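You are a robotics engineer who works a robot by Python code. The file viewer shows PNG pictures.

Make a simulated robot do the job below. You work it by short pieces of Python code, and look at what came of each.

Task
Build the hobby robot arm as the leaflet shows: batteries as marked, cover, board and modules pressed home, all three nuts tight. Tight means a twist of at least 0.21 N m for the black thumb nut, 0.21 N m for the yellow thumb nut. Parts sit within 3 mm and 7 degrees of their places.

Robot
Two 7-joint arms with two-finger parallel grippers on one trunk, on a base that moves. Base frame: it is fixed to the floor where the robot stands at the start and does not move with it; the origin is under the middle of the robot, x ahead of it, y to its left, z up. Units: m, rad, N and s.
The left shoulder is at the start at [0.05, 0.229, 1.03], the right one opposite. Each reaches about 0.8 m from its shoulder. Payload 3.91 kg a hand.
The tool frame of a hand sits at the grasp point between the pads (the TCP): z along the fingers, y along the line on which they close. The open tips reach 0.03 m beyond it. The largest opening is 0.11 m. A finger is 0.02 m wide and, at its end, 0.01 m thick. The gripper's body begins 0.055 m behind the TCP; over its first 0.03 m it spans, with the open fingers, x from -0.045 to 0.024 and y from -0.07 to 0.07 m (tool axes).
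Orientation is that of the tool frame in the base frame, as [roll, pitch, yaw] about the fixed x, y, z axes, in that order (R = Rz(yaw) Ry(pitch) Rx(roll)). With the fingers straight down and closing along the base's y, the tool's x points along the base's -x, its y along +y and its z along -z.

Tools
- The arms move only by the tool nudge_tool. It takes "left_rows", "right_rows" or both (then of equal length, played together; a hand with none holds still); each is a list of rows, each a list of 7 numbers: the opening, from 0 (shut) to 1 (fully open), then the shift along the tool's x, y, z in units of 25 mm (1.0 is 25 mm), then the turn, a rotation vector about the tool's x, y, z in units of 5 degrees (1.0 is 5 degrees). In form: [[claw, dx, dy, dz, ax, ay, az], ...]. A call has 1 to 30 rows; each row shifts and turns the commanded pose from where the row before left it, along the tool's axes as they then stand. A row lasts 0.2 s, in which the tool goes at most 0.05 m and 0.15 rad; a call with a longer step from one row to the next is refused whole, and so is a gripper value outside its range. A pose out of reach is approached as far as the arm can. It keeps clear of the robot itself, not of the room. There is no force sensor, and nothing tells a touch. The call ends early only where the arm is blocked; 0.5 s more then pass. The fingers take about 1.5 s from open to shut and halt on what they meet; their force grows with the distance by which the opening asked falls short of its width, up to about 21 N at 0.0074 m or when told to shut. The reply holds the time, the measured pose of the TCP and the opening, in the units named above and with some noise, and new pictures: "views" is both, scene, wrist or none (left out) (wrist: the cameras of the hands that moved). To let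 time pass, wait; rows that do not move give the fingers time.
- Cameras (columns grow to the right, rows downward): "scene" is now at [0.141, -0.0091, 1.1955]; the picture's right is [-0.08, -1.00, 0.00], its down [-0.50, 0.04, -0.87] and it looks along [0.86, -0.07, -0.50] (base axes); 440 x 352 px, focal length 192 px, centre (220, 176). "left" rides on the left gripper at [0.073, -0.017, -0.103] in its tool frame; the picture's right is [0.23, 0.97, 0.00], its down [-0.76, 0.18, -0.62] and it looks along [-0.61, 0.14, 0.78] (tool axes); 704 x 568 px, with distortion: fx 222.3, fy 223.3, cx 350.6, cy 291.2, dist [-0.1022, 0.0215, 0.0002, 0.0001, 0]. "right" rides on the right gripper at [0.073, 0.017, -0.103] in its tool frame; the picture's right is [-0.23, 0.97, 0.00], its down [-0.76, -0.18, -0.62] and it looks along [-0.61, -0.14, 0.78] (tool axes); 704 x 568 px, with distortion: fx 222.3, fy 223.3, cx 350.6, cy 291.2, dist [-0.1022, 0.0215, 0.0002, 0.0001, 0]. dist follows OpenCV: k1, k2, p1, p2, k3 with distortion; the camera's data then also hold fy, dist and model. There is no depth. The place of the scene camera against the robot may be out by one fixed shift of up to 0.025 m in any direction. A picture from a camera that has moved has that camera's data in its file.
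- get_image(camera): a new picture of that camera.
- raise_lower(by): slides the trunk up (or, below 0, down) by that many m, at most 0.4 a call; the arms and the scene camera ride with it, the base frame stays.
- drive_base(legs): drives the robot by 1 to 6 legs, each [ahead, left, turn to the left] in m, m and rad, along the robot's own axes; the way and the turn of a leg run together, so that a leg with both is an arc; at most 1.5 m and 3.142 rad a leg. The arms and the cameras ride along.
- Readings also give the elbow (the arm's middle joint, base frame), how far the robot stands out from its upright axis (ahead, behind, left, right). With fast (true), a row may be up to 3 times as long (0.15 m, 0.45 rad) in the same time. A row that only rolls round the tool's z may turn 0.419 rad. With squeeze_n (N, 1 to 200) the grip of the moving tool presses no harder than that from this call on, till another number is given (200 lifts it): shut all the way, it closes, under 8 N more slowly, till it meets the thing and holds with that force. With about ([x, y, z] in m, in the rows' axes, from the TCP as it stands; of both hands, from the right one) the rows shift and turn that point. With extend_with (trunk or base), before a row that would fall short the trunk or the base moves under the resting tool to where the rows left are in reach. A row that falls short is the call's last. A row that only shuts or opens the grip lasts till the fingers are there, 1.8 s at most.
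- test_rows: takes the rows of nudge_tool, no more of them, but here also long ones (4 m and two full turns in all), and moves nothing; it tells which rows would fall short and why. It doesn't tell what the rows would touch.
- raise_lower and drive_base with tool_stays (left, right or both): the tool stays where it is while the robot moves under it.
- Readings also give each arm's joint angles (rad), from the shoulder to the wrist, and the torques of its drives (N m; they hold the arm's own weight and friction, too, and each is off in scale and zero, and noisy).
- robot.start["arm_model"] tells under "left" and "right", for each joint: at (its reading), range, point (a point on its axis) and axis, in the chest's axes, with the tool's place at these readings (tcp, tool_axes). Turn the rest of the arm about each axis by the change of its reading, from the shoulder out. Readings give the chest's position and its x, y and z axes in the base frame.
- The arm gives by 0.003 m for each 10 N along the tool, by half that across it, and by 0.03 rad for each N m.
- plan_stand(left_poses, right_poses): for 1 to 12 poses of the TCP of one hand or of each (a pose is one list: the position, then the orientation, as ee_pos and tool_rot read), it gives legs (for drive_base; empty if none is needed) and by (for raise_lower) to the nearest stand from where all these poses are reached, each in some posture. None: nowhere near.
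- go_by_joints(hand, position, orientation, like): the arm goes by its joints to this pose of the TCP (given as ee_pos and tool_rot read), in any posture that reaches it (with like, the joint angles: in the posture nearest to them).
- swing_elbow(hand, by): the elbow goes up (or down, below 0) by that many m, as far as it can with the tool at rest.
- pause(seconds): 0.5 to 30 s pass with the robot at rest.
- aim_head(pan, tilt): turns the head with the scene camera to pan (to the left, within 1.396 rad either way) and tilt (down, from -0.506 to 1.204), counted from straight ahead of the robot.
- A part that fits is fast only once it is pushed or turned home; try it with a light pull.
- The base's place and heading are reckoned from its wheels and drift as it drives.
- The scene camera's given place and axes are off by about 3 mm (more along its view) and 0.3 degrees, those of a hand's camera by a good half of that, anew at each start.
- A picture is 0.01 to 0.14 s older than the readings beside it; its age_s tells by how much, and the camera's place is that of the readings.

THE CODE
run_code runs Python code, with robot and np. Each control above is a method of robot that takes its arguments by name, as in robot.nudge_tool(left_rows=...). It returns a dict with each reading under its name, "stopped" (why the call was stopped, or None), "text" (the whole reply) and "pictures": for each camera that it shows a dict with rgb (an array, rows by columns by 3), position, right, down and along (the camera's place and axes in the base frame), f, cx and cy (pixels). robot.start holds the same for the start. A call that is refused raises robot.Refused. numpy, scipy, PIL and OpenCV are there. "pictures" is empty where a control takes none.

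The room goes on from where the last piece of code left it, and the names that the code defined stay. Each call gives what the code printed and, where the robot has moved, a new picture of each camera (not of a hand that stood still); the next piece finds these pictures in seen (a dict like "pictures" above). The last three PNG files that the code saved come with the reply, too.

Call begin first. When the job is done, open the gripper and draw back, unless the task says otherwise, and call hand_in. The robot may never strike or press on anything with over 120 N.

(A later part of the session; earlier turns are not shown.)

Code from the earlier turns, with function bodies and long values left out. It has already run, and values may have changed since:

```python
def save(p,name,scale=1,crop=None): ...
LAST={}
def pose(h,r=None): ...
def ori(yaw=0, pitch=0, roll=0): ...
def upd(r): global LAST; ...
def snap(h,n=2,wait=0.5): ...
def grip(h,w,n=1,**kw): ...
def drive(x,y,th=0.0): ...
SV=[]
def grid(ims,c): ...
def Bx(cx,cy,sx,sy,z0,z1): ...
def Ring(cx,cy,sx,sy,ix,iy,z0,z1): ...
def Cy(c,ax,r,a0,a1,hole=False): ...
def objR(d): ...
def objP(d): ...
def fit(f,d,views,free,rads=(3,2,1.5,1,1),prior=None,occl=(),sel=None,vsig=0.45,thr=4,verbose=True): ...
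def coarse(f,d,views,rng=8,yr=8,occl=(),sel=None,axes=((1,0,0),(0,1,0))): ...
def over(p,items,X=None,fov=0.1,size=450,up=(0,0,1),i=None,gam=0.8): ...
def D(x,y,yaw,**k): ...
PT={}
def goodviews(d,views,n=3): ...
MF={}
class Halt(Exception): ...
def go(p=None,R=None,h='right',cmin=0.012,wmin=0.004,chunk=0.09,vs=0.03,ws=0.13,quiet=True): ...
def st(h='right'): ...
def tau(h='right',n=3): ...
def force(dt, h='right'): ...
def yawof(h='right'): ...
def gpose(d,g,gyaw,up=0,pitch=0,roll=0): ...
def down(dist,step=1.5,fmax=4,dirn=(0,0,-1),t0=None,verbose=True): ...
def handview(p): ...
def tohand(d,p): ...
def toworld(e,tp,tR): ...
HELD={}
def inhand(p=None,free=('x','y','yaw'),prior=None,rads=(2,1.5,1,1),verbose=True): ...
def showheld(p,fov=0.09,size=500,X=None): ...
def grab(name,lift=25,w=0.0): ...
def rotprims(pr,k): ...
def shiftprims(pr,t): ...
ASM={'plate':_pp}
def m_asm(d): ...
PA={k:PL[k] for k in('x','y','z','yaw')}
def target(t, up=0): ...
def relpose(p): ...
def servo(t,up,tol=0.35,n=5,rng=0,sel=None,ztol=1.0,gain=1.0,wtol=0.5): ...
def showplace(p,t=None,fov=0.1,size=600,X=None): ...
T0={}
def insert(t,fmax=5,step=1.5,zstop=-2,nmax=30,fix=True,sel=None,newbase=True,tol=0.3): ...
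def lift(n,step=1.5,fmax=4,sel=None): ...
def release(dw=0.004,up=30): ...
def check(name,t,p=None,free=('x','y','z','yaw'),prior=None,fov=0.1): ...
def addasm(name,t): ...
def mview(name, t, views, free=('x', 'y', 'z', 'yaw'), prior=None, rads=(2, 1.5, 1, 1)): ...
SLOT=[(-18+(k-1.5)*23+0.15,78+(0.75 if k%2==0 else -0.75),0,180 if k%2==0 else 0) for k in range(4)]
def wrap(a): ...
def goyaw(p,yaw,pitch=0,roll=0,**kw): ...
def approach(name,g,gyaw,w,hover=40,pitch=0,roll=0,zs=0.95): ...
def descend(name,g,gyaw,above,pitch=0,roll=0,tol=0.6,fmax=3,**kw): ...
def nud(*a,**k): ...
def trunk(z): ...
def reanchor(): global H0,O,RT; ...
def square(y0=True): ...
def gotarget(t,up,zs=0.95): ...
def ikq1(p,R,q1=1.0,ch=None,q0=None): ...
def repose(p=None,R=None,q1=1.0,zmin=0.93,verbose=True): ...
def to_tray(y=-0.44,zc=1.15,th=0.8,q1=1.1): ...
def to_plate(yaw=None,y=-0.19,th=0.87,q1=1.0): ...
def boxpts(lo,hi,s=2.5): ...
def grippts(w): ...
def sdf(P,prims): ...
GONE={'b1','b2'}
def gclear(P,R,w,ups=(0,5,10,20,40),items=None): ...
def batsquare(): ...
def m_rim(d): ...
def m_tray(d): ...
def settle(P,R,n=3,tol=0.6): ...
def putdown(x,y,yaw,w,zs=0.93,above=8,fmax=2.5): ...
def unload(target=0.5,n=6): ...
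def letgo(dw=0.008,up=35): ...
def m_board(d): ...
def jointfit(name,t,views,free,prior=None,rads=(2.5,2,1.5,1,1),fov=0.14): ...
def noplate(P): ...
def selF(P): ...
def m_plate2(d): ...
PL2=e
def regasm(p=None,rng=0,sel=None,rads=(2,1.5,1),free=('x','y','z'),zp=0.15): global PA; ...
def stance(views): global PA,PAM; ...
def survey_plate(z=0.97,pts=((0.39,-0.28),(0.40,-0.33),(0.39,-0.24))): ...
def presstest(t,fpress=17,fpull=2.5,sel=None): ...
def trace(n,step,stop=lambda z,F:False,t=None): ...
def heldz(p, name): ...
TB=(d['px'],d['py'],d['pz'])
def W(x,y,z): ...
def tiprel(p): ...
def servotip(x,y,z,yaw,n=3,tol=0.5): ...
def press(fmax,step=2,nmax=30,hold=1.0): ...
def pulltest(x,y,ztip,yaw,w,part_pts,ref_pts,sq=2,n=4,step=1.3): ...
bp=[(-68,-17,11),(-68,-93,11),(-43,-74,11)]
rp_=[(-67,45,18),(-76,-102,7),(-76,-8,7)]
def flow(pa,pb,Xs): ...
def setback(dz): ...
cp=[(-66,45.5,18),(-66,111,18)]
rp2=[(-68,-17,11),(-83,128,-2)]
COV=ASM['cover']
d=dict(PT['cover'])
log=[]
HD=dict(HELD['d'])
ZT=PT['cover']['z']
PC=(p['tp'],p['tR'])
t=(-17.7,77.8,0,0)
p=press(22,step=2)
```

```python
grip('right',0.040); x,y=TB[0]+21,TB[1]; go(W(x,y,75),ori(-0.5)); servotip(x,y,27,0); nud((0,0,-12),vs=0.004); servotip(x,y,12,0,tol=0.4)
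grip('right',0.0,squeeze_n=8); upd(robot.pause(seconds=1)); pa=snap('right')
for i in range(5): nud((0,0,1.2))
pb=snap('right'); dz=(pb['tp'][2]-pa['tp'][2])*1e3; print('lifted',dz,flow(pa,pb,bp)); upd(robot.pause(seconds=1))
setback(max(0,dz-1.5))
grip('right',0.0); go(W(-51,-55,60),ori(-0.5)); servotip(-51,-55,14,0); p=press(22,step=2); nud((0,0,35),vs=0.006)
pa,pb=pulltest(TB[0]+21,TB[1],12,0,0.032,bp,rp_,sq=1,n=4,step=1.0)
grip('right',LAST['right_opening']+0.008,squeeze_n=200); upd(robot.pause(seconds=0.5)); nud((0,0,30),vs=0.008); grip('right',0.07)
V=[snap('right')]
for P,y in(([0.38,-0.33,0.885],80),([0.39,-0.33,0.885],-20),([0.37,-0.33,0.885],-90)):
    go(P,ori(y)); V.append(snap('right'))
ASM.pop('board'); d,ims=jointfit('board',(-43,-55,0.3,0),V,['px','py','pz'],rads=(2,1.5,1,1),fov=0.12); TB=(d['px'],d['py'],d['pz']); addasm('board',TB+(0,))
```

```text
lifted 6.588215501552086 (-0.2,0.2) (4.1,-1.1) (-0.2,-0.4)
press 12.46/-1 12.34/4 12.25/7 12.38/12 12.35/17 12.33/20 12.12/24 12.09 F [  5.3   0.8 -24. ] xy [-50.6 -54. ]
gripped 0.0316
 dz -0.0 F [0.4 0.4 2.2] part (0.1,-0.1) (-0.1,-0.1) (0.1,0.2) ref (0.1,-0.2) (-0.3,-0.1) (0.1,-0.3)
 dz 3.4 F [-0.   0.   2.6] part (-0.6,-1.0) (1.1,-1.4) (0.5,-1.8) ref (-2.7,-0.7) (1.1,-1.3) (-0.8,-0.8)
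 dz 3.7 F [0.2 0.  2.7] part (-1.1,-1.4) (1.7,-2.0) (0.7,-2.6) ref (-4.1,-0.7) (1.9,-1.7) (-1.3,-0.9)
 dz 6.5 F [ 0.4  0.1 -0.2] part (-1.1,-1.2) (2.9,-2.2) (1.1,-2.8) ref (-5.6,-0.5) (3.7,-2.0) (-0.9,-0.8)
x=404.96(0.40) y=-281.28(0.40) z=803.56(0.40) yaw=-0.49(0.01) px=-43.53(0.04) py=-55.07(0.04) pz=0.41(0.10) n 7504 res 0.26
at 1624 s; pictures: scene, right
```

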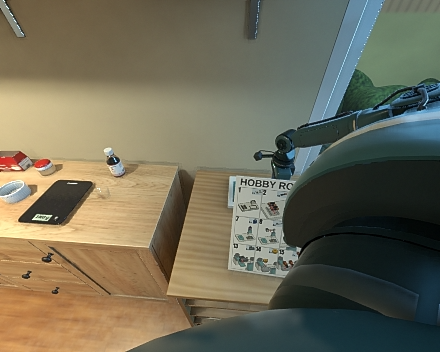

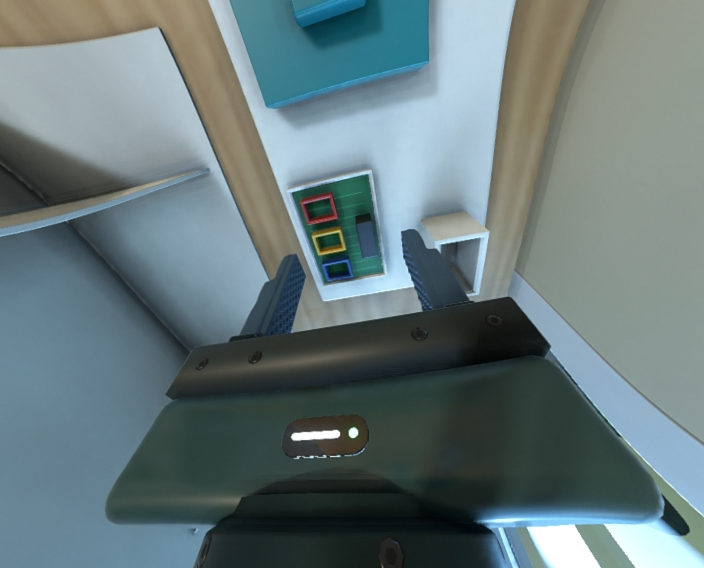

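```python
grip('right',0.0); go(W(-51,-55,62),ori(-0.5)); servotip(-51,-55,14,0); p=press(22,step=2); nud((0,0,35),vs=0.006)
def to_plate(yaw=None,y=-0.19,th=0.87,q1=1.0,z=0.97,pts=((0.39,-0.31),(0.40,-0.25),(0.37,-0.28))):
    p,R=pose('right'); go([p[0],p[1],max(p[2],0.95)],R)
    yaw=yawof() if yaw is None else yaw
    goyaw([0.36,-0.75,1.0],(yaw+yawof())/2); trunk(1.28); goyaw([0.385,-0.63,1.08],yaw); drive(-0.275,y,th)
    repose([0.385,-0.33,1.08],ori(yaw),q1=q1,verbose=False)
    return survey_plate(z,pts)
def m_mod(d): return [Bx(0,0,d['a'],d['b'],0,d['h']),Bx(0,0,d['la'],d['lb'],d['h'],d['h']+0.3)]
grip('right',0.07); to_tray(th=0.75)
V=[]
for P,y in(([0.36,-0.82,0.90],0),([0.36,-0.85,0.90],-80),([0.34,-0.84,0.90],80)):
    goyaw(P,y); V.append(snap('right'))
ims=[]
for n,x,y,yaw in(('mred',300,-897,80),('myel',348,-796,-55),('mblue',395,-792,-15)):
    d=D(x,y,yaw,a=20,b=14,h=24,la=12,lb=8); MF[n]=m_mod
    d=coarse(m_mod,d,V,12,30); d=fit(m_mod,d,V,['x','y','yaw','a','b','h','la','lb'],rads=(3,2,1.5,1,1)); PT[n]=d
    ims+=[over(p,[(m_mod,d)],fov=0.06,i=i,size=300) for i,p in enumerate(V)]
save(grid(ims,3),'a.png')
```

```text
press 12.72/2 12.67/5 12.65/10 12.52/14 12.21/18 12.24/21 12.05/26 12.05 F [  6.    1.7 -25.8] xy [-50.9 -54.5]
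Traceback (most recent call last):
  File "code87", line 10, in <module>
    grip('right',0.07); to_tray(th=0.75)
                        ~~~~~~~^^^^^^^^^
  File "code55", line 4, in to_tray
    if p[2]<0.95: go([p[0],p[1],0.96],R)
                  ~~^^^^^^^^^^^^^^^^^^^^
  File "code36", line 12, in go
    if cl[0]<cmin or cl[1]<wmin or em>0.004: raise Halt(f'predicted clear {cl} margin {mg:.2f} ikerr {em:.4f} q {np.round(q,2)}')
                                             ^^^^^^^^^^^^^^^^^^^^^^^^^^^^^^^^^^^^^^^^^^^^^^^^^^^^^^^^^^^^^^^^^^^^^^^^^^^^^^^^^^^^
Halt: predicted clear [0.0091 0.1398] margin 0.83 ikerr 0.0000 q [ 0.39  1.74 -0.98  1.66  1.7  -0.97  0.82]
at 1647 s; pictures: scene, right
```

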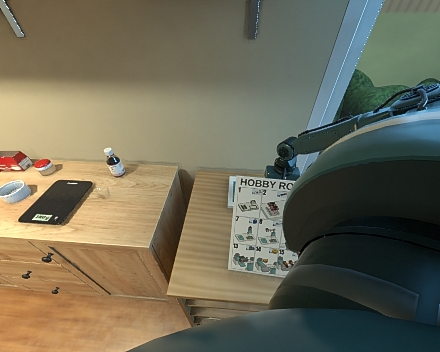

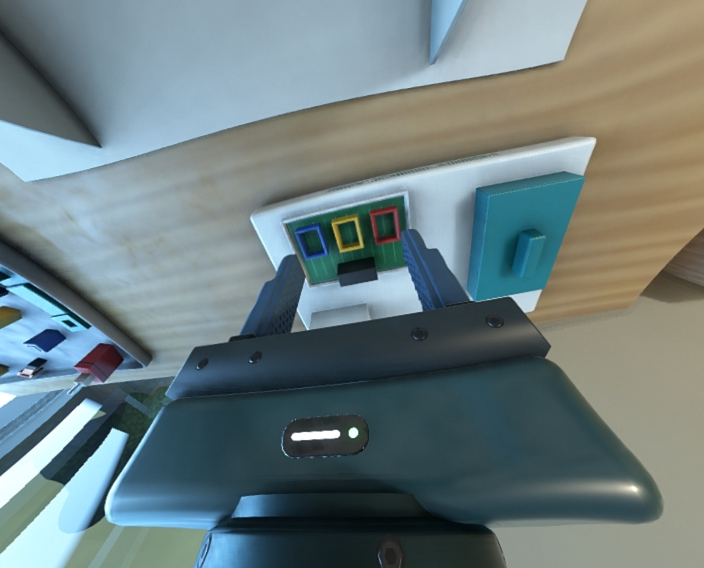

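```python
def to_tray(y=-0.44,zc=1.15,th=0.8,q1=1.1,zt=1.07):
    p,R=pose('right')
    if p[2]<0.885: go([p[0],p[1],0.89],R)
    if p[2]<0.96: go([max(p[0],0.385),p[1],0.965],R)
    go([0.39,-0.38,zt],R); drive(-0.275,y,th); go([0.35,-0.76,1.13],ori(0.5*yawof())); repose(q1=q1,verbose=False); trunk(zc)
def gotarget(t,up,zs=0.95):
    P,R=target(t,up); go([max(P[0],0.385),P[1],max(zs,P[2])],R); go(P,R); st()
to_tray(th=0.75)
V=[]
for P,y in(([0.36,-0.82,0.90],0),([0.36,-0.85,0.90],-80),([0.34,-0.84,0.90],80)):
    goyaw(P,y); V.append(snap('right'))
ims=[]
for n,x,y,yaw in(('mred',300,-897,80),('myel',348,-796,-55),('mblue',395,-792,-15)):
    d=D(x,y,yaw,a=20,b=14,h=24,la=12,lb=8); MF[n]=m_mod
    d=coarse(m_mod,d,V,12,30); d=fit(m_mod,d,V,['x','y','yaw','a','b','h','la','lb'],rads=(3,2,1.5,1,1)); PT[n]=d
    ims+=[over(p,[(m_mod,d)],fov=0.06,i=i,size=300) for i,p in enumerate(V)]
save(grid(ims,3),'a.png')
```

```text
base [-0.2751 -0.437   0.7437] chest z 1.2755
x=298.24(0.28) y=-897.15(0.31) yaw=98.61(0.52) a=18.24(0.24) b=13.78(0.15) h=25.63(0.70) la=11.74(0.26) lb=8.00(0.18) n 427 res 0.17
x=352.55(0.28) y=-793.25(0.28) yaw=-57.06(0.62) a=19.49(0.18) b=13.68(0.19) h=25.35(0.55) la=11.70(0.20) lb=7.59(0.19) n 534 res 0.18
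x=399.08(0.32) y=-791.28(0.28) yaw=-25.37(0.55) a=19.47(0.21) b=13.84(0.17) h=25.05(0.46) la=12.05(0.27) lb=7.99(0.17) n 549 res 0.16
at 1669 s; pictures: scene, right, left, a.png
```

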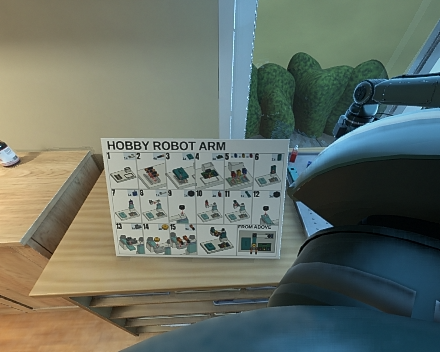

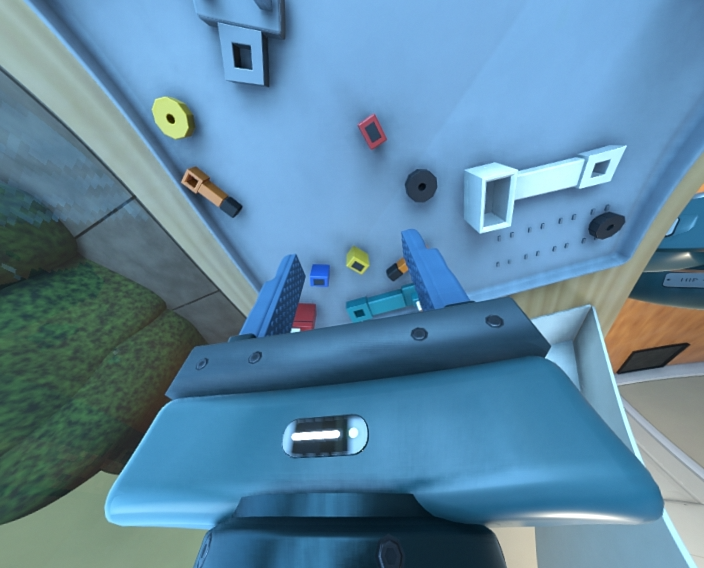

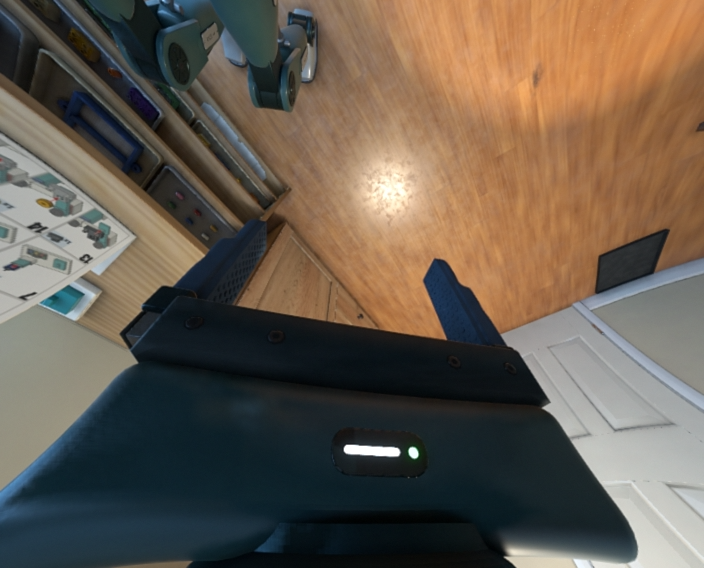

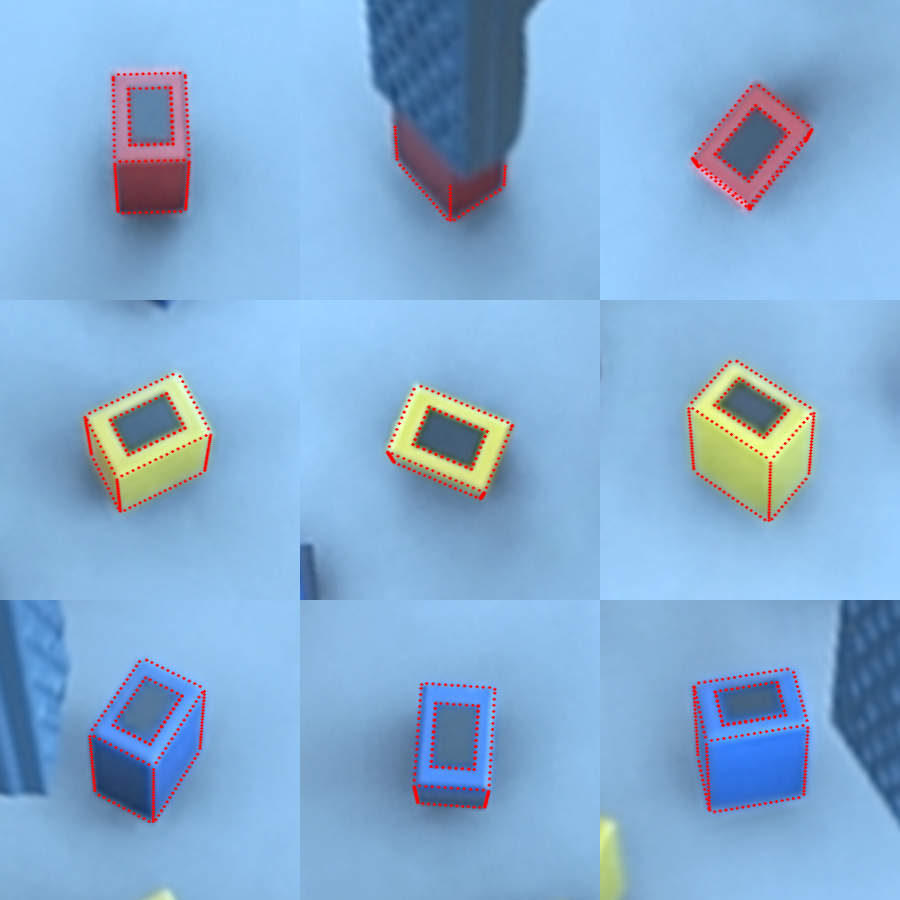

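```python
for n in('mred','myel','mblue'): PT[n].update(a=19.5,b=13.75,h=25.3,la=11.8,lb=7.9)
PT['mred']['yaw']-=180
def m_fore(d): return Ring(0,0,d['w'],d['w'],d['i'],d['i'],0,d['h'])+[Bx(-(d['w']/2+d['p0'])/2,0,d['p0']-d['w']/2,d['bw'],0,d['bh']),Bx(-(d['p0']+d['p1'])/2,0,d['p1']-d['p0'],d['pw'],0,d['ph']),Bx(-d['L'],0,d['s'],d['s'],d['ph'],d['ph']+d['sh']),Cy([-d['L'],0,0],2,2.5,d['ph']+d['sh'],d['ph']+d['sh']+d['st'])]
def m_palm(d): return Ring(0,0,d['w'],d['w'],d['i'],d['i'],0,d['h'])+[Bx(-(d['w']/2+d['c1'])/2,0,d['c1']-d['w']/2,d['cw'],0,d['ch'])]+[Bx(-d['qx'],s*d['qy'],d['q'],d['q'],d['ch'],d['ch']+d['qh']) for s in(1,-1)]
def m_fing(d): return Ring(0,0,d['w'],d['w'],d['i'],d['i'],0,d['h'])+[Bx(-(d['w']/2+d['p0'])/2,0,d['p0']-d['w']/2,d['bw'],0,d['bh']),Bx(-(d['p0']+d['p1'])/2,0,d['p1']-d['p0'],d['pw'],0,d['ph'])]
def m_nut(d): return [Cy([0,0,0],2,d['r'],0,d['h']),Cy([0,0,0],2,d['ri'],0,d['h'],True)]
def fitpart(n,f,d,views,free,rng=8,yr=8,fov=0.1,prior=None,size=330,c=(0,0,5),show=3):
    vs=goodviews(d,views,4); d=coarse(f,d,vs,rng,yr); print(n,end=': ')
    d=fit(f,d,vs,['x','y']+free,rads=(3,2,1.5,1,1),prior=prior,vsig=0.8); PT[n]=d; MF[n]=f
    ims=[over(p,[(f,d)],X=objP(d)+objR(d)@np.array(c)*1e-3,fov=fov,i=i,size=size) for i,p in enumerate(vs[:show])]
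    return ims+[np.zeros((size,size,3),np.uint8)]*(show-len(ims))
AV=V+SV; ims=[]
ims+=fitpart('fore',m_fore,D(385,-718,-2,w=28,i=12.5,h=12,p0=58,p1=102,bw=24,bh=10,pw=30,ph=6,L=75,s=12,sh=13,st=12),AV,['yaw','w','i','h','p0','p1','bw','bh','pw','ph','L','s','sh','st'],fov=0.14,c=(-45,0,8))
ims+=fitpart('palm',m_palm,D(368,-972,62,w=30,i=12.5,h=12,c1=36.5,cw=54,ch=12,qx=26.5,qy=18,q=8,qh=14),AV,['yaw','w','i','h','c1','cw','ch','qx','qy','q','qh'],rng=12,yr=16,fov=0.09,c=(-12,0,8))
FG=dict(w=15,i=8.5,h=12,p0=30,p1=46,bw=10.5,bh=11,pw=12,ph=12)
ims+=fitpart('fA',m_fing,D(459,-927,-65,**FG),AV,['yaw','w','i','h','p0','p1','bw','bh','pw','ph'],rng=12,yr=16,fov=0.08,c=(-18,0,6))
ims+=fitpart('fB',m_fing,D(293,-772,-155,**FG),AV,['yaw','w','i','h','p0','p1','bw','bh','pw','ph'],rng=10,yr=12,fov=0.08,c=(-18,0,6))
for n,x,y in(('nut1',90,-727),('nut2',278,-840),('nuty',438,-970)):
    ims+=fitpart(n,m_nut,D(x,y,0,r=13,ri=3,h=11),AV,['r','h','ri'],rng=12,yr=0,fov=0.05,show=1)
save(grid(ims,3),'a.png')
```

```text
fore: x=382.69(0.48) y=-716.54(0.41) yaw=-2.90(0.07) w=27.91(0.12) i=12.49(0.14) h=12.58(0.31) p0=59.18(0.18) p1=104.71(0.27) bw=22.90(0.12) bh=8.63(0.32) pw=28.82(0.14) ph=8.05(0.36) L=75.24(0.21) s=11.63(0.15) sh=11.63(0.49) st=14.48(0.79) n 2238 res 0.23
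palm: x=368.55(0.43) y=-974.54(0.49) yaw=58.38(0.18) w=28.07(0.14) i=12.06(0.25) h=13.37(0.21) c1=35.34(0.20) cw=52.27(0.32) ch=13.72(0.25) qx=26.74(0.14) qy=18.09(0.11) q=7.59(0.12) qh=15.89(0.27) n 1369 res 0.19
fA: x=463.07(0.56) y=-928.26(0.47) yaw=-67.47(0.31) w=15.79(0.19) i=8.19(0.34) h=12.41(0.31) p0=29.87(0.24) p1=45.50(0.27) bw=10.19(0.22) bh=12.43(0.27) pw=10.97(0.24) ph=11.98(0.31) n 1105 res 0.2
fB: x=285.77(0.42) y=-773.06(0.41) yaw=-156.54(0.15) w=15.44(0.13) i=8.54(0.18) h=13.03(0.64) p0=29.87(0.18) p1=45.18(0.23) bw=9.81(0.14) bh=12.89(0.68) pw=10.97(0.18) ph=14.46(0.75) n 943 res 0.22
nut1: x=89.07(0.53) y=-728.00(0.51) r=13.70(0.10) h=10.33(0.76) ri=2.99(0.21) n 300 res 0.26
nut2: x=270.67(0.43) y=-841.18(0.43) r=13.66(0.09) h=10.07(0.59) ri=3.12(0.14) n 394 res 0.23
nuty: x=444.89(0.52) y=-973.62(0.51) r=13.76(0.08) h=9.73(0.30) ri=2.81(0.19) n 494 res 0.17
at 1669 s; pictures: a.png
```

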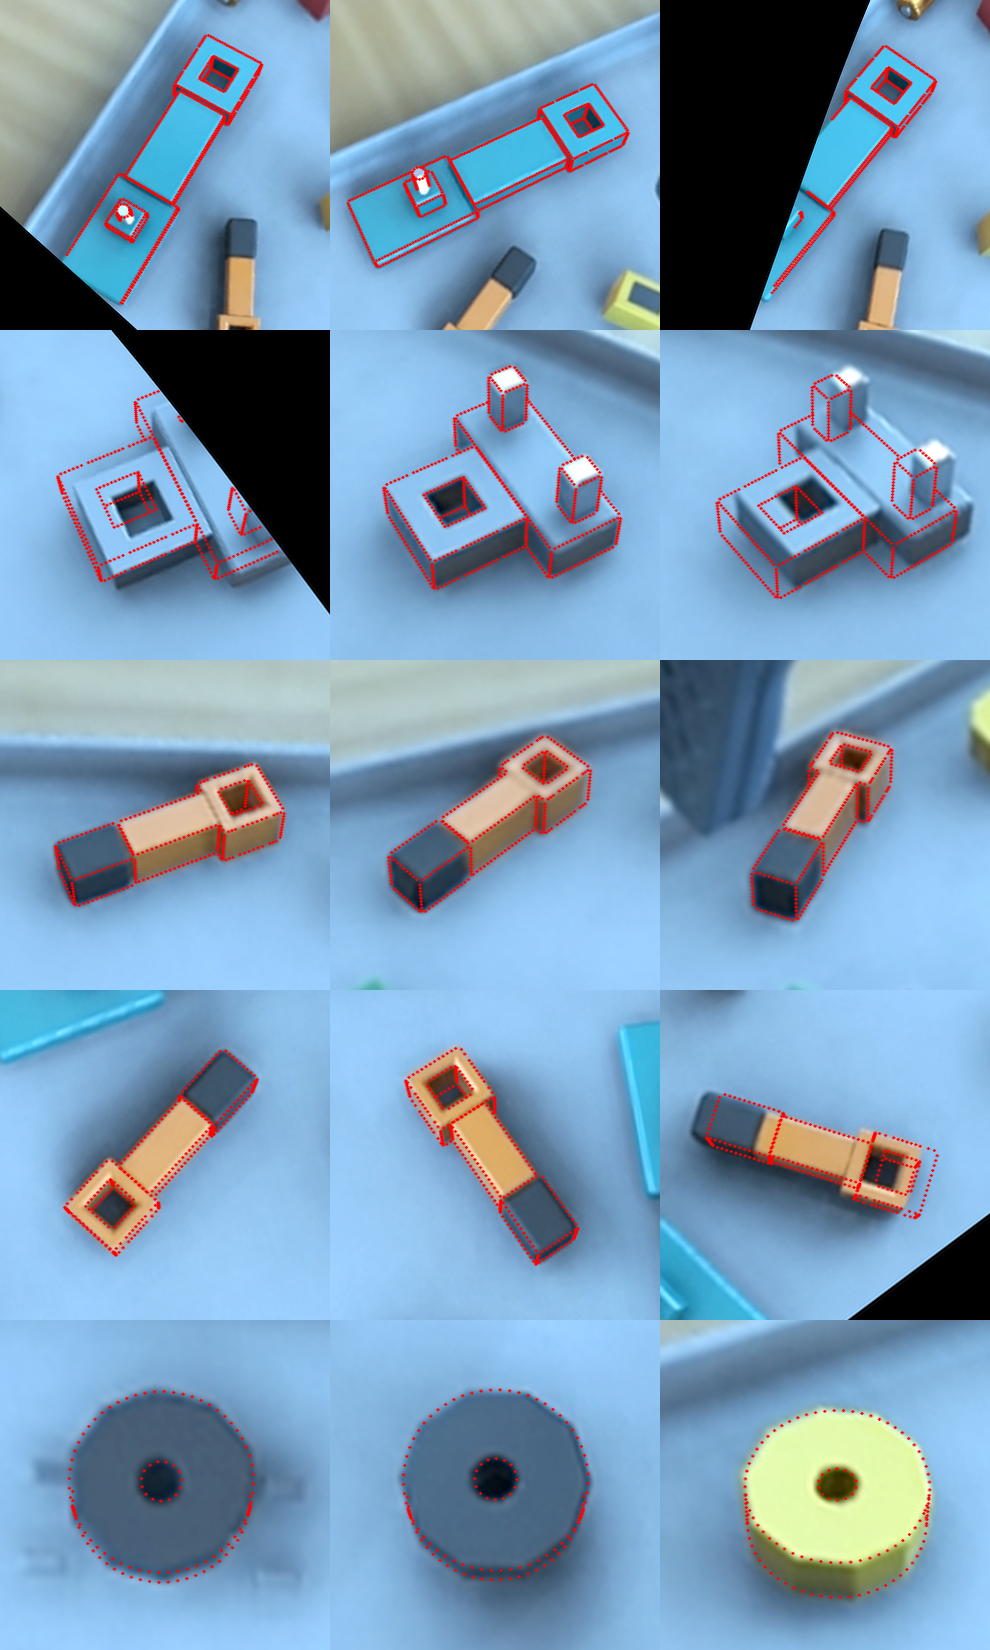

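```python
def pick(name,g,gyaw,w,above,hover=None,zs=0.9,lift=30,**kw):
    print('clear',gclear(*gpose(PT[name],g,gyaw,0,kw.get('pitch',0),kw.get('roll',0)),w))
    a=approach(name,g,gyaw,w,hover=hover or above+15,zs=zs,**kw); b=descend(name,g,gyaw,above,tol=0.5,**kw)
    p=grab(name,lift=lift); GONE.add(name); return p
B_=PT['board']
def modt(k): return (TB[0]+B_['sx'],TB[1]+k*B_['sp'],TB[2]+B_['h'],0)
gm=(0,0,41.5)
p=pick('mred',gm,0,0.024,18); square(); inhand(p,free=('x','y'),prior=dict(y=.2)); a=showheld(p,size=450,fov=0.06)
t=modt(1); to_plate(0); gotarget(t,35); inhand(free=('x','y'),prior=dict(y=.2)); p=servo(t,12,tol=0.3)
save(grid([a,showplace(p,t,size=450,fov=0.07)],2),'a.png')
```

```text
clear {'mred': 5.1, 'floor': 11.5}
p [ 298.9 -896.5  858.7] yaw -81.5 q [ 0.95  1.98 -1.72  1.29  2.08 -0.98  1.29] clr [0.215 0.164] open 0.024
mred at [ 297.5 -897.9  783.3  -81.5] left err [-1.4 -1.2 -0.5] [ 0.1 -0.1 -0.1] res 0.17 n 182 it 0
mred at [ 297.8 -898.   783.3  -81.3] left err [ 0.4  0.3 -0.1] [-0.2  0.2  0. ] res 0.2 n 180 it 3
down [(4, 0.2), (7, 0.1), (10, -0.9), (13, -0.1), (16, 0.8), (17, 1.0)] F [ 0.4 -0.5 -1. ]
mred at [ 298.3 -898.4  783.3  -81.6] left err [ 0.2  0.3 -0.5] [-0.2  0.2 -0.2] res 0.23 n 179 it 0
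opening 0.013 in hand {'x': -0.43, 'y': -0.32, 'z': -42.01, 'yaw': -0.36, 'rx': -0.2, 'ry': -0.16}
x=-0.20(0.16) y=-0.32(0.15) yaw=-0.65(1.14) n 92 res 0.18
x=-0.25(0.17) y=-0.13(0.10) n 92 res 0.22
base [-0.2755 -0.1953  0.866 ] chest z 1.2796
stance [ 403.78 -283.17  803.28   -0.66    0.23] sd [0.14 0.25 0.29 0.02 0.03]
p [ 350.7 -306.2  882.8] yaw -0.3 q [ 0.64  1.51 -1.28  1.54  1.54 -0.92  0.9 ] clr [0.024 0.144] open 0.013
x=-0.51(0.14) y=-0.14(0.12) n 88 res 0.22
rel [-55.08 -25.98  15.9    0.2    0.24   0.15] err [ 0.29  0.05 -0.8 ] it 3 res 0.31 n 1294
at 1715 s; pictures: scene, right, left, a.png
```

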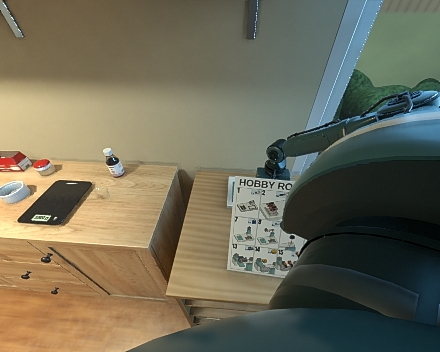

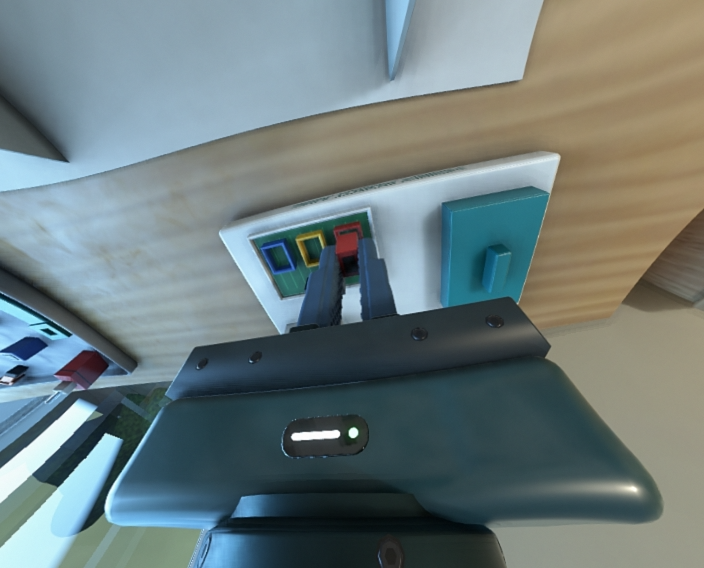

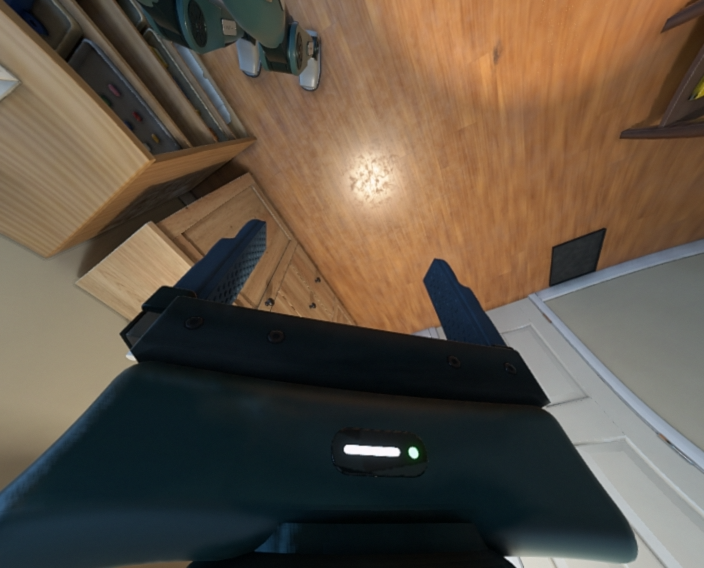

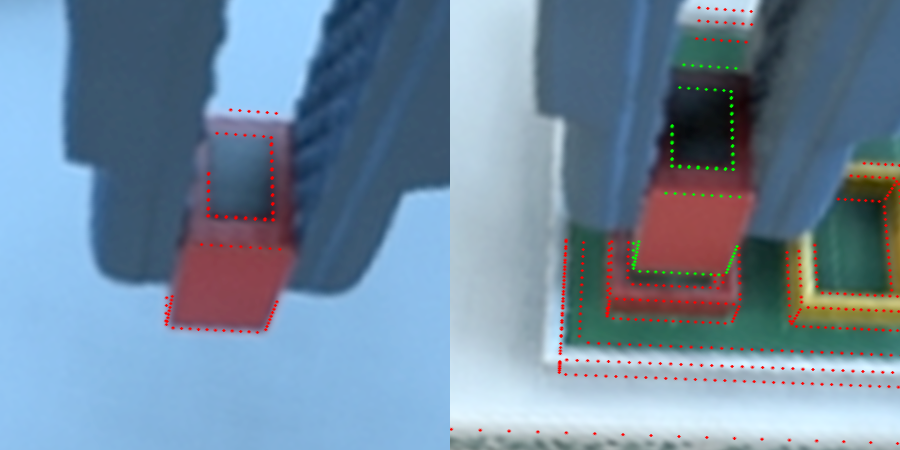

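```python
PL2.update(fy=-55,fx=-43,fa=66,fb=96,fia=61,fib=91,fh=6.5); ASM['plate']=m_plate2(PL2)[:9]
HELD['d']['y']=0
p=servo(t,11,tol=0.3)
p=insert(t,fmax=4,step=1.0,tol=0.25); save(showplace(p,t,size=450,fov=0.07),'a.png')
```

```text
rel [-54.94 -25.84  13.51   0.2    0.15   0.11] err [ 0.15 -0.08  0.59] it 1 res 0.3 n 1329
z8.8(-0.1,0.3)F0.6 z8.5(-0.2,0.2)F0.7 z7.2(-0.1,0.4)F1.9 z6.9(-0.1,0.4)F3.4 z6.3(0.0,0.4)F3.9 z6.0(-0.1,0.3)F4.7
F [-2.3  0.6 -4.7] M [ 0.05 -0.13 -0.02] rel [-54.88 -25.6    9.12   0.14   0.18   0.18] open 0.013
at 1727 s; pictures: scene, right, a.png
```

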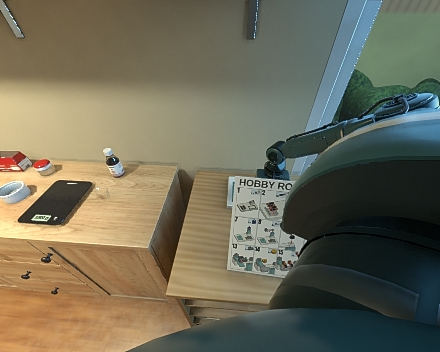

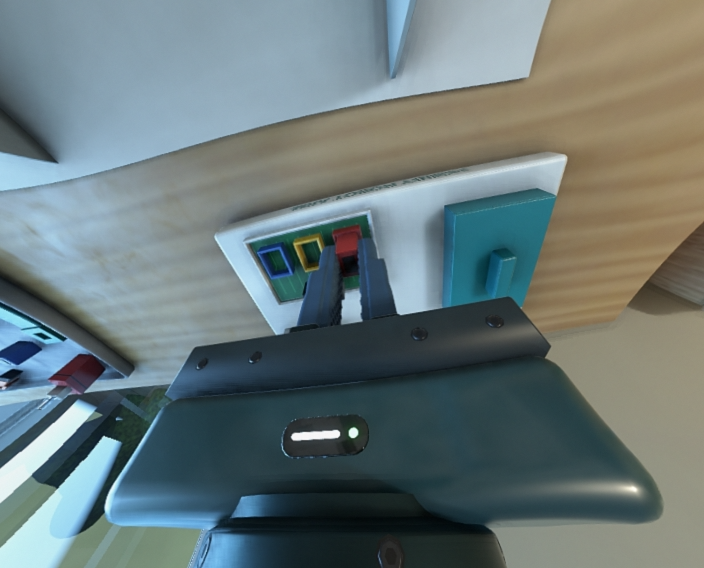

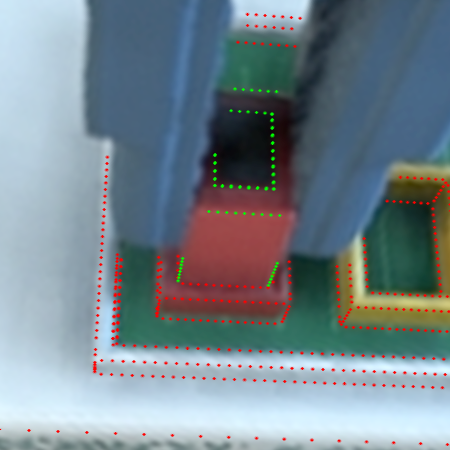

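```python
def comply(t,fmax=6,step=0.8,nmax=16,zdone=1.0,k=0.2,F0=None):
    F,M=force(tau(n=3)-T0['t']); log=[]
    for i in range(nmax):
        lat=np.r_[-np.clip(np.where(np.abs(F[:2])>1.0,F[:2]*k,0),-0.6,0.6),0]
        nud(lat+[0,0,-step if -F[2]<fmax*0.8 else -0.2]); p=regasm(); rp=relpose(p); F,M=force(tau(n=3)-T0['t']); e=rp[:3]-np.array(t[:3])
        log.append(f'z{e[2]:.1f}({e[0]:.1f},{e[1]:.1f})F({F[0]:.1f},{F[1]:.1f},{-F[2]:.1f})')
        if -F[2]>fmax or (e[2]<zdone and -F[2]>3): break
    print(' '.join(log)); return p
nud((0.6,-0.2,0)); p=comply(t,fmax=8)
inhand(p,free=('x','y','z','ry'),prior=dict(y=.2,ry=3,z=1)); save(showplace(p,t,size=450,fov=0.07),'a.png')
```

```text
z5.4(-0.1,0.4)F(-0.2,0.7,6.1) z5.0(-0.1,0.3)F(0.4,0.9,7.3) z5.0(-0.1,0.4)F(0.2,0.7,7.2) z4.9(-0.1,0.3)F(0.4,0.8,7.2) z5.0(-0.1,0.3)F(0.4,0.8,7.2) z4.9(-0.1,0.3)F(0.1,0.7,6.8) z3.4(-0.1,0.3)F(0.5,0.9,6.0) z2.8(-0.1,0.3)F(0.7,0.9,6.1) z1.9(-0.1,0.3)F(0.4,0.9,6.0) z1.4(-0.1,0.3)F(0.3,0.9,6.5) z1.4(-0.1,0.3)F(0.4,0.8,6.6) z1.4(-0.1,0.4)F(0.5,0.9,6.4) z1.2(-0.1,0.3)F(0.7,0.9,8.4)
x=-0.79(0.49) y=-0.08(0.14) z=-41.94(0.78) ry=1.14(0.88) n 85 res 0.13
at 1752 s; pictures: scene, right, a.png
```

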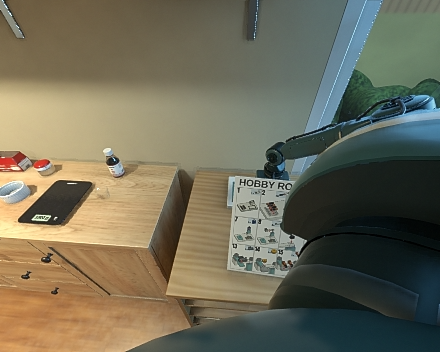

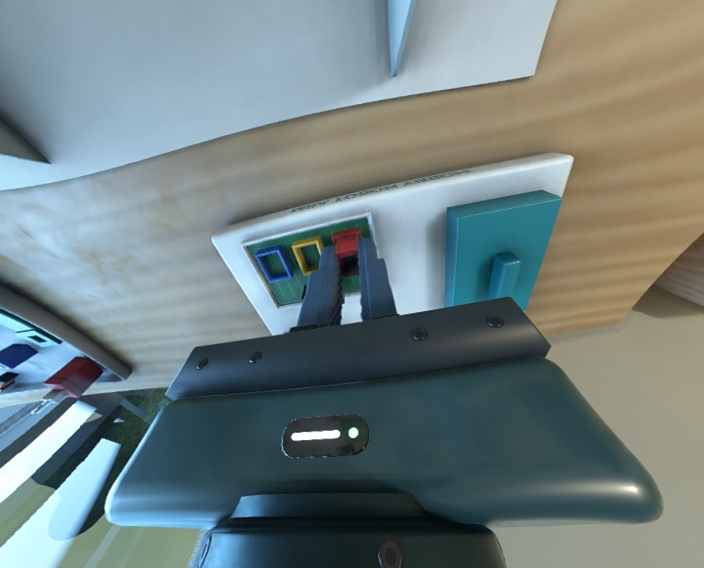

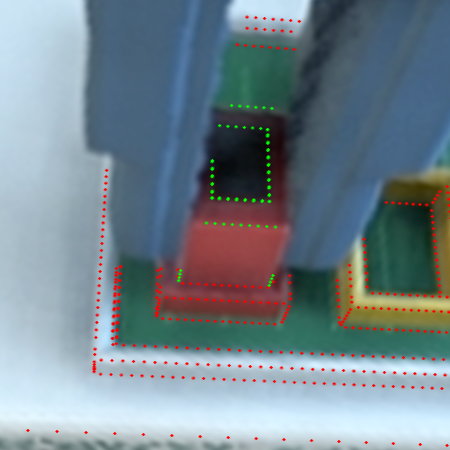

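```python
def finish_mod(name,t):
    p=insert(t,fmax=15,newbase=False,fix=False,nmax=8); nud((0,0,3)); letgo(dw=0.0035,up=22); addasm(name,t)
    grip('right',0.0); servotip(t[0],t[1],t[2]+25.3+4,0); p=press(22,step=2); nud((0,0,25),vs=0.006)
finish_mod('mred',t)
grip('right',0.06); go(W(-25,-40,75)); p=regasm(); save(showplace(p,t,size=500,fov=0.09),'a.png')
```

```text
z1.2(-0.4,0.3)F10.3 z1.0(-0.3,0.3)F14.1 z1.2(-0.4,0.2)F16.2
F [  0.5   0.3 -16.2] M [ 0.11 -0.22 -0.01] rel [-55.18 -25.69   4.33   0.1    1.21   0.29] open 0.013
F at release [-0.6  0.4 -1.8]
press 30.33/2 30.33/6 30.17/9 30.09/13 29.83/19 29.83/21 29.76/24 29.75 F [  4.4   0.8 -24.5] xy [-54.8 -25.4]
at 1782 s; pictures: scene, right, a.png
```

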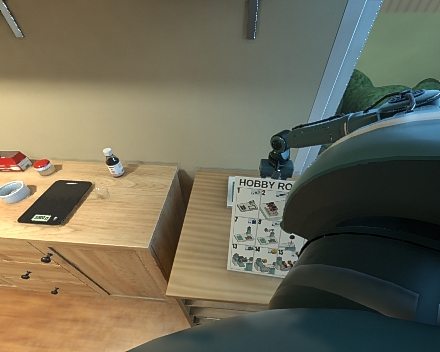

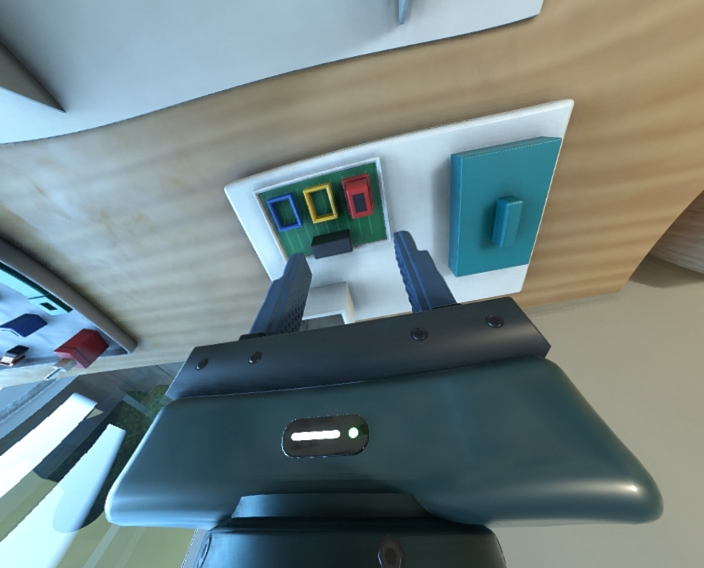

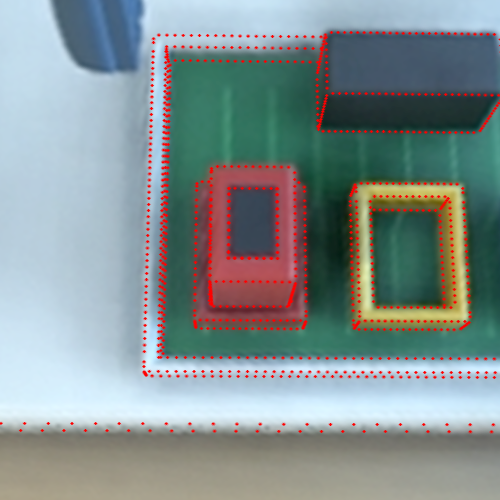

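```python
grip('right',0.0); go(W(t[0],t[1],68)); servotip(t[0],t[1],33,0); p=press(38,step=2.5); nud((0,0,30),vs=0.006)
to_tray(th=0.75)
p=pick('myel',gm,0,0.022,18); square(); inhand(p,free=('x',)); a=showheld(p,size=450,fov=0.06)
t=modt(0); to_plate(0); gotarget(t,35); inhand(free=('x',)); HELD['d']['x']-=0.2; p=servo(t,11,tol=0.3)
b=showplace(p,t,size=450,fov=0.07)
p=insert(t,fmax=3,step=1.0,tol=0.25); p=comply(t,fmax=10,zdone=1.6)
save(grid([a,b,showplace(p,t,size=450,fov=0.07)],3),'a.png')
```

```text
press 30.26/1 30.18/6 30.17/11 30.13/17 30.03/23 29.97/27 29.90/33 29.88/37 29.79/41 29.79 F [  6.4   2.9 -40.9] xy [-53.3 -25.4]
base [-0.2753 -0.4365  0.7465] chest z 1.2798
clear {'myel': 4.1, 'mblue': 12.1, 'floor': 11.5}
p [ 353.8 -791.5  857.8] yaw -56.8 q [ 0.96  1.84 -1.51  1.36  1.86 -1.09  1.2 ] clr [0.149 0.103] open 0.0219
myel at [ 356.1 -792.9  783.3  -57.2] left err [ 2.8 -1.1 -0.3] [ 0.1  0.  -0.4] res 0.16 n 170 it 0
myel at [ 356.1 -793.8  783.3  -56.7] left err [ 0.6 -0.2 -0.6] [0.2 0.  0.6] res 0.16 n 192 it 3
down [(4, 0.5), (7, -0.7), (10, -0.9), (13, -0.1), (16, 0.6), (17, 0.6)] F [ 0.2 -0.6 -0.6]
myel at [ 356.4 -793.   783.3  -56.9] left err [-0.6 -0.2 -1.2] [-0.2  0.   0.4] res 0.2 n 193 it 2
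opening 0.013 in hand {'x': 0.05, 'y': -0.43, 'z': -42.71, 'yaw': -1.31, 'rx': -0.11, 'ry': -0.17}
x=0.10(0.14) y=-0.42(0.11) yaw=-1.20(0.99) n 101 res 0.19
x=-0.06(0.14) n 97 res 0.43
base [-0.2741 -0.1925  0.8674] chest z 1.2795
stance [ 407.68 -283.25  802.92   -0.53    0.24] sd [0.21 0.35 0.54 0.02 0.02]
p [ 349.  -334.9  881.7] yaw -0.3 q [ 0.65  1.57 -1.35  1.52  1.6  -0.87  0.82] clr [0.026 0.144] open 0.013
x=0.03(0.15) n 90 res 0.4
rel [-54.07 -55.92  14.45   0.16  -0.07   0.04] err [-0.7   0.85 -0.35] it 4 res 0.37 n 1488
z8.7(0.7,-0.7)F-0.3 z8.8(0.7,-0.6)F-0.4 z8.5(-0.0,0.2)F0.3 z6.8(0.3,0.4)F0.9 z6.6(0.1,0.3)F1.2 z6.0(0.2,0.3)F2.9 z5.1(0.1,0.4)F4.2
F [-2.2 -0.4 -4.2] M [-0.02 -0.01 -0.  ] rel [-54.67 -54.7    8.19  -0.02  -0.3    0.15] open 0.013
z5.1(0.1,0.3)F(-2.0,-0.3,4.4) z5.0(-0.0,0.2)F(-0.3,-0.2,5.6) z3.4(0.3,0.5)F(0.3,-1.2,7.2) z2.1(0.1,0.4)F(-0.1,0.0,5.8) z3.0(-0.2,-0.0)F(-0.1,-1.0,5.7) z1.5(0.1,0.3)F(-0.3,-0.0,5.6)
at 1884 s; pictures: scene, right, a.png
```

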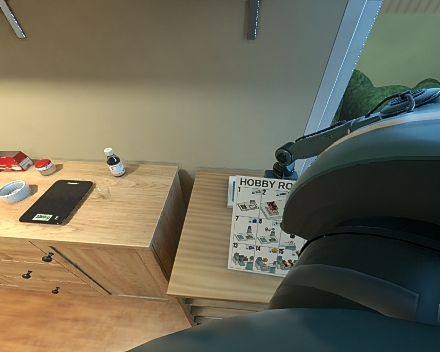

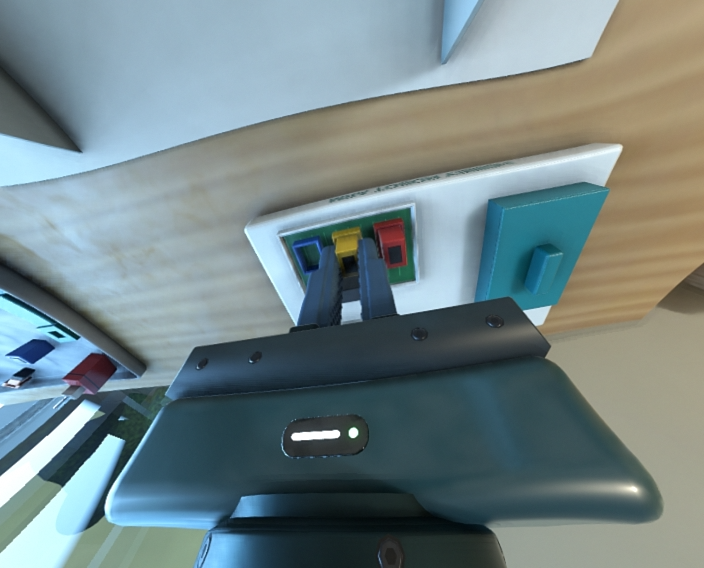

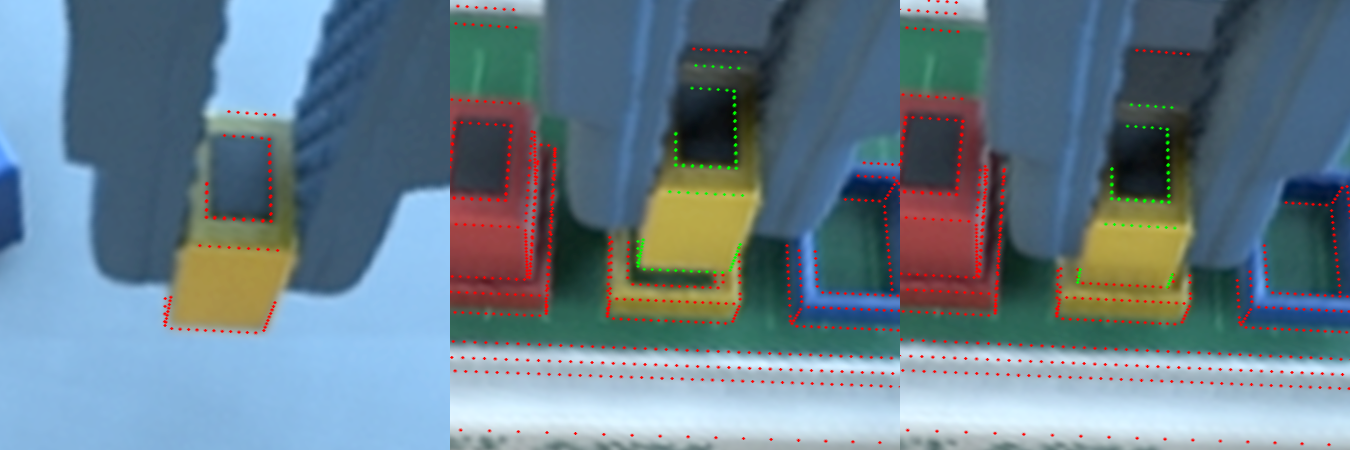

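```python
finish_mod('myel',t)
to_tray(th=0.75)
p=pick('mblue',gm,0,0.022,18); square(); inhand(p,free=('x',)); a=showheld(p,size=450,fov=0.06)
t=modt(-1); to_plate(0,y=-0.28); gotarget(t,35); inhand(free=('x',)); HELD['d']['x']-=0.2; p=servo(t,11,tol=0.3)
b=showplace(p,t,size=450,fov=0.07)
p=insert(t,fmax=3,step=1.0,tol=0.25); p=comply(t,fmax=10,zdone=1.6)
save(grid([a,b,showplace(p,t,size=450,fov=0.07)],3),'a.png')
```

```text
z0.9(-0.0,0.2)F7.6 z0.7(-0.0,0.2)F10.1 z0.7(-0.0,0.2)F12.3 z0.6(0.0,0.2)F16.0
F [  1.4   0.5 -16. ] M [ 0.04 -0.25 -0.01] rel [-54.75 -54.89   3.68  -0.03  -0.07  -0.04] open 0.013
F at release [-1.   0.1  0.5]
press 30.35/2 30.26/6 30.25/9 30.09/13 29.98/18 29.92/22 29.93 F [  3.7   0.9 -22.2] xy [-54. -55.]
base [-0.2778 -0.433   0.7462] chest z 1.2788
clear {'mblue': 4.1, 'floor': 11.5}
p [ 399.8 -792.3  856.5] yaw -25.1 q [ 0.93  1.66 -1.42  1.07  1.87 -1.18  0.54] clr [0.161 0.069] open 0.0222
mblue at [ 399.4 -788.5  783.3  -25.4] left err [0.1 3.2 1.2] [ 0.1 -0.  -0.3] res 0.3 n 155 it 0
mblue at [ 399.4 -787.8  783.3  -26.1] left err [0.2 0.2 0. ] [ 0.1  0.  -0.2] res 0.29 n 194 it 1
down [(4, 0.1), (7, 0.1), (10, 0.3), (13, -0.4), (16, 0.5), (17, -0.7)] F [-1.9 -0.1  0.7]
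mblue at [ 398.7 -787.6  783.3  -26.4] left err [ 0.2  0.  -1.4] [0.2 0.  0.9] res 0.28 n 195 it 2
opening 0.0131 in hand {'x': 0.19, 'y': 0.27, 'z': -42.85, 'yaw': 3.49, 'rx': 0.12, 'ry': 0.1}
x=0.18(0.16) y=0.29(0.24) yaw=2.28(1.41) n 83 res 0.23
x=0.24(0.15) n 91 res 0.24
base [-0.2737 -0.2815  0.872 ] chest z 1.2804
stance [ 405.19 -275.62  803.54   -0.43    0.24] sd [0.58 0.08 0.37 0.03 0.01]
p [ 350.3 -364.9  883.5] yaw -0.6 q [ 0.67  1.45 -1.25  1.55  1.47 -0.99  0.99] clr [0.027 0.144] open 0.0131
x=0.47(0.15) n 82 res 0.36
rel [-54.74 -84.45  14.56   0.03  -0.3   -0.1 ] err [-0.04  0.23 -0.46] it 4 res 0.35 n 1516
z9.3(-0.2,-0.3)F-0.8 z7.2(0.3,0.5)F0.9 z7.5(0.1,0.5)F1.9 z6.6(0.0,0.6)F2.1 z6.2(0.0,0.6)F3.4
F [ 2.  -2.5 -3.4] M [-0.06 -0.09  0.  ] rel [-54.74 -83.56   9.25  -0.05  -0.27   0.08] open 0.0131
z5.9(-0.1,0.3)F(1.0,-1.2,4.2) z4.3(0.2,0.5)F(0.4,-2.4,4.5) z4.7(0.1,0.6)F(0.6,-1.3,5.1) z5.0(0.1,0.5)F(-1.1,-1.6,5.1) z4.1(0.0,0.6)F(0.9,0.1,7.0) z3.1(0.1,0.6)F(1.4,0.2,6.6) z2.3(0.1,0.6)F(1.1,0.2,6.2) z1.9(0.0,0.6)F(0.5,-0.0,5.6) z0.7(0.0,0.5)F(-1.0,-0.5,5.9)
at 1989 s; pictures: scene, right, left, a.png
```

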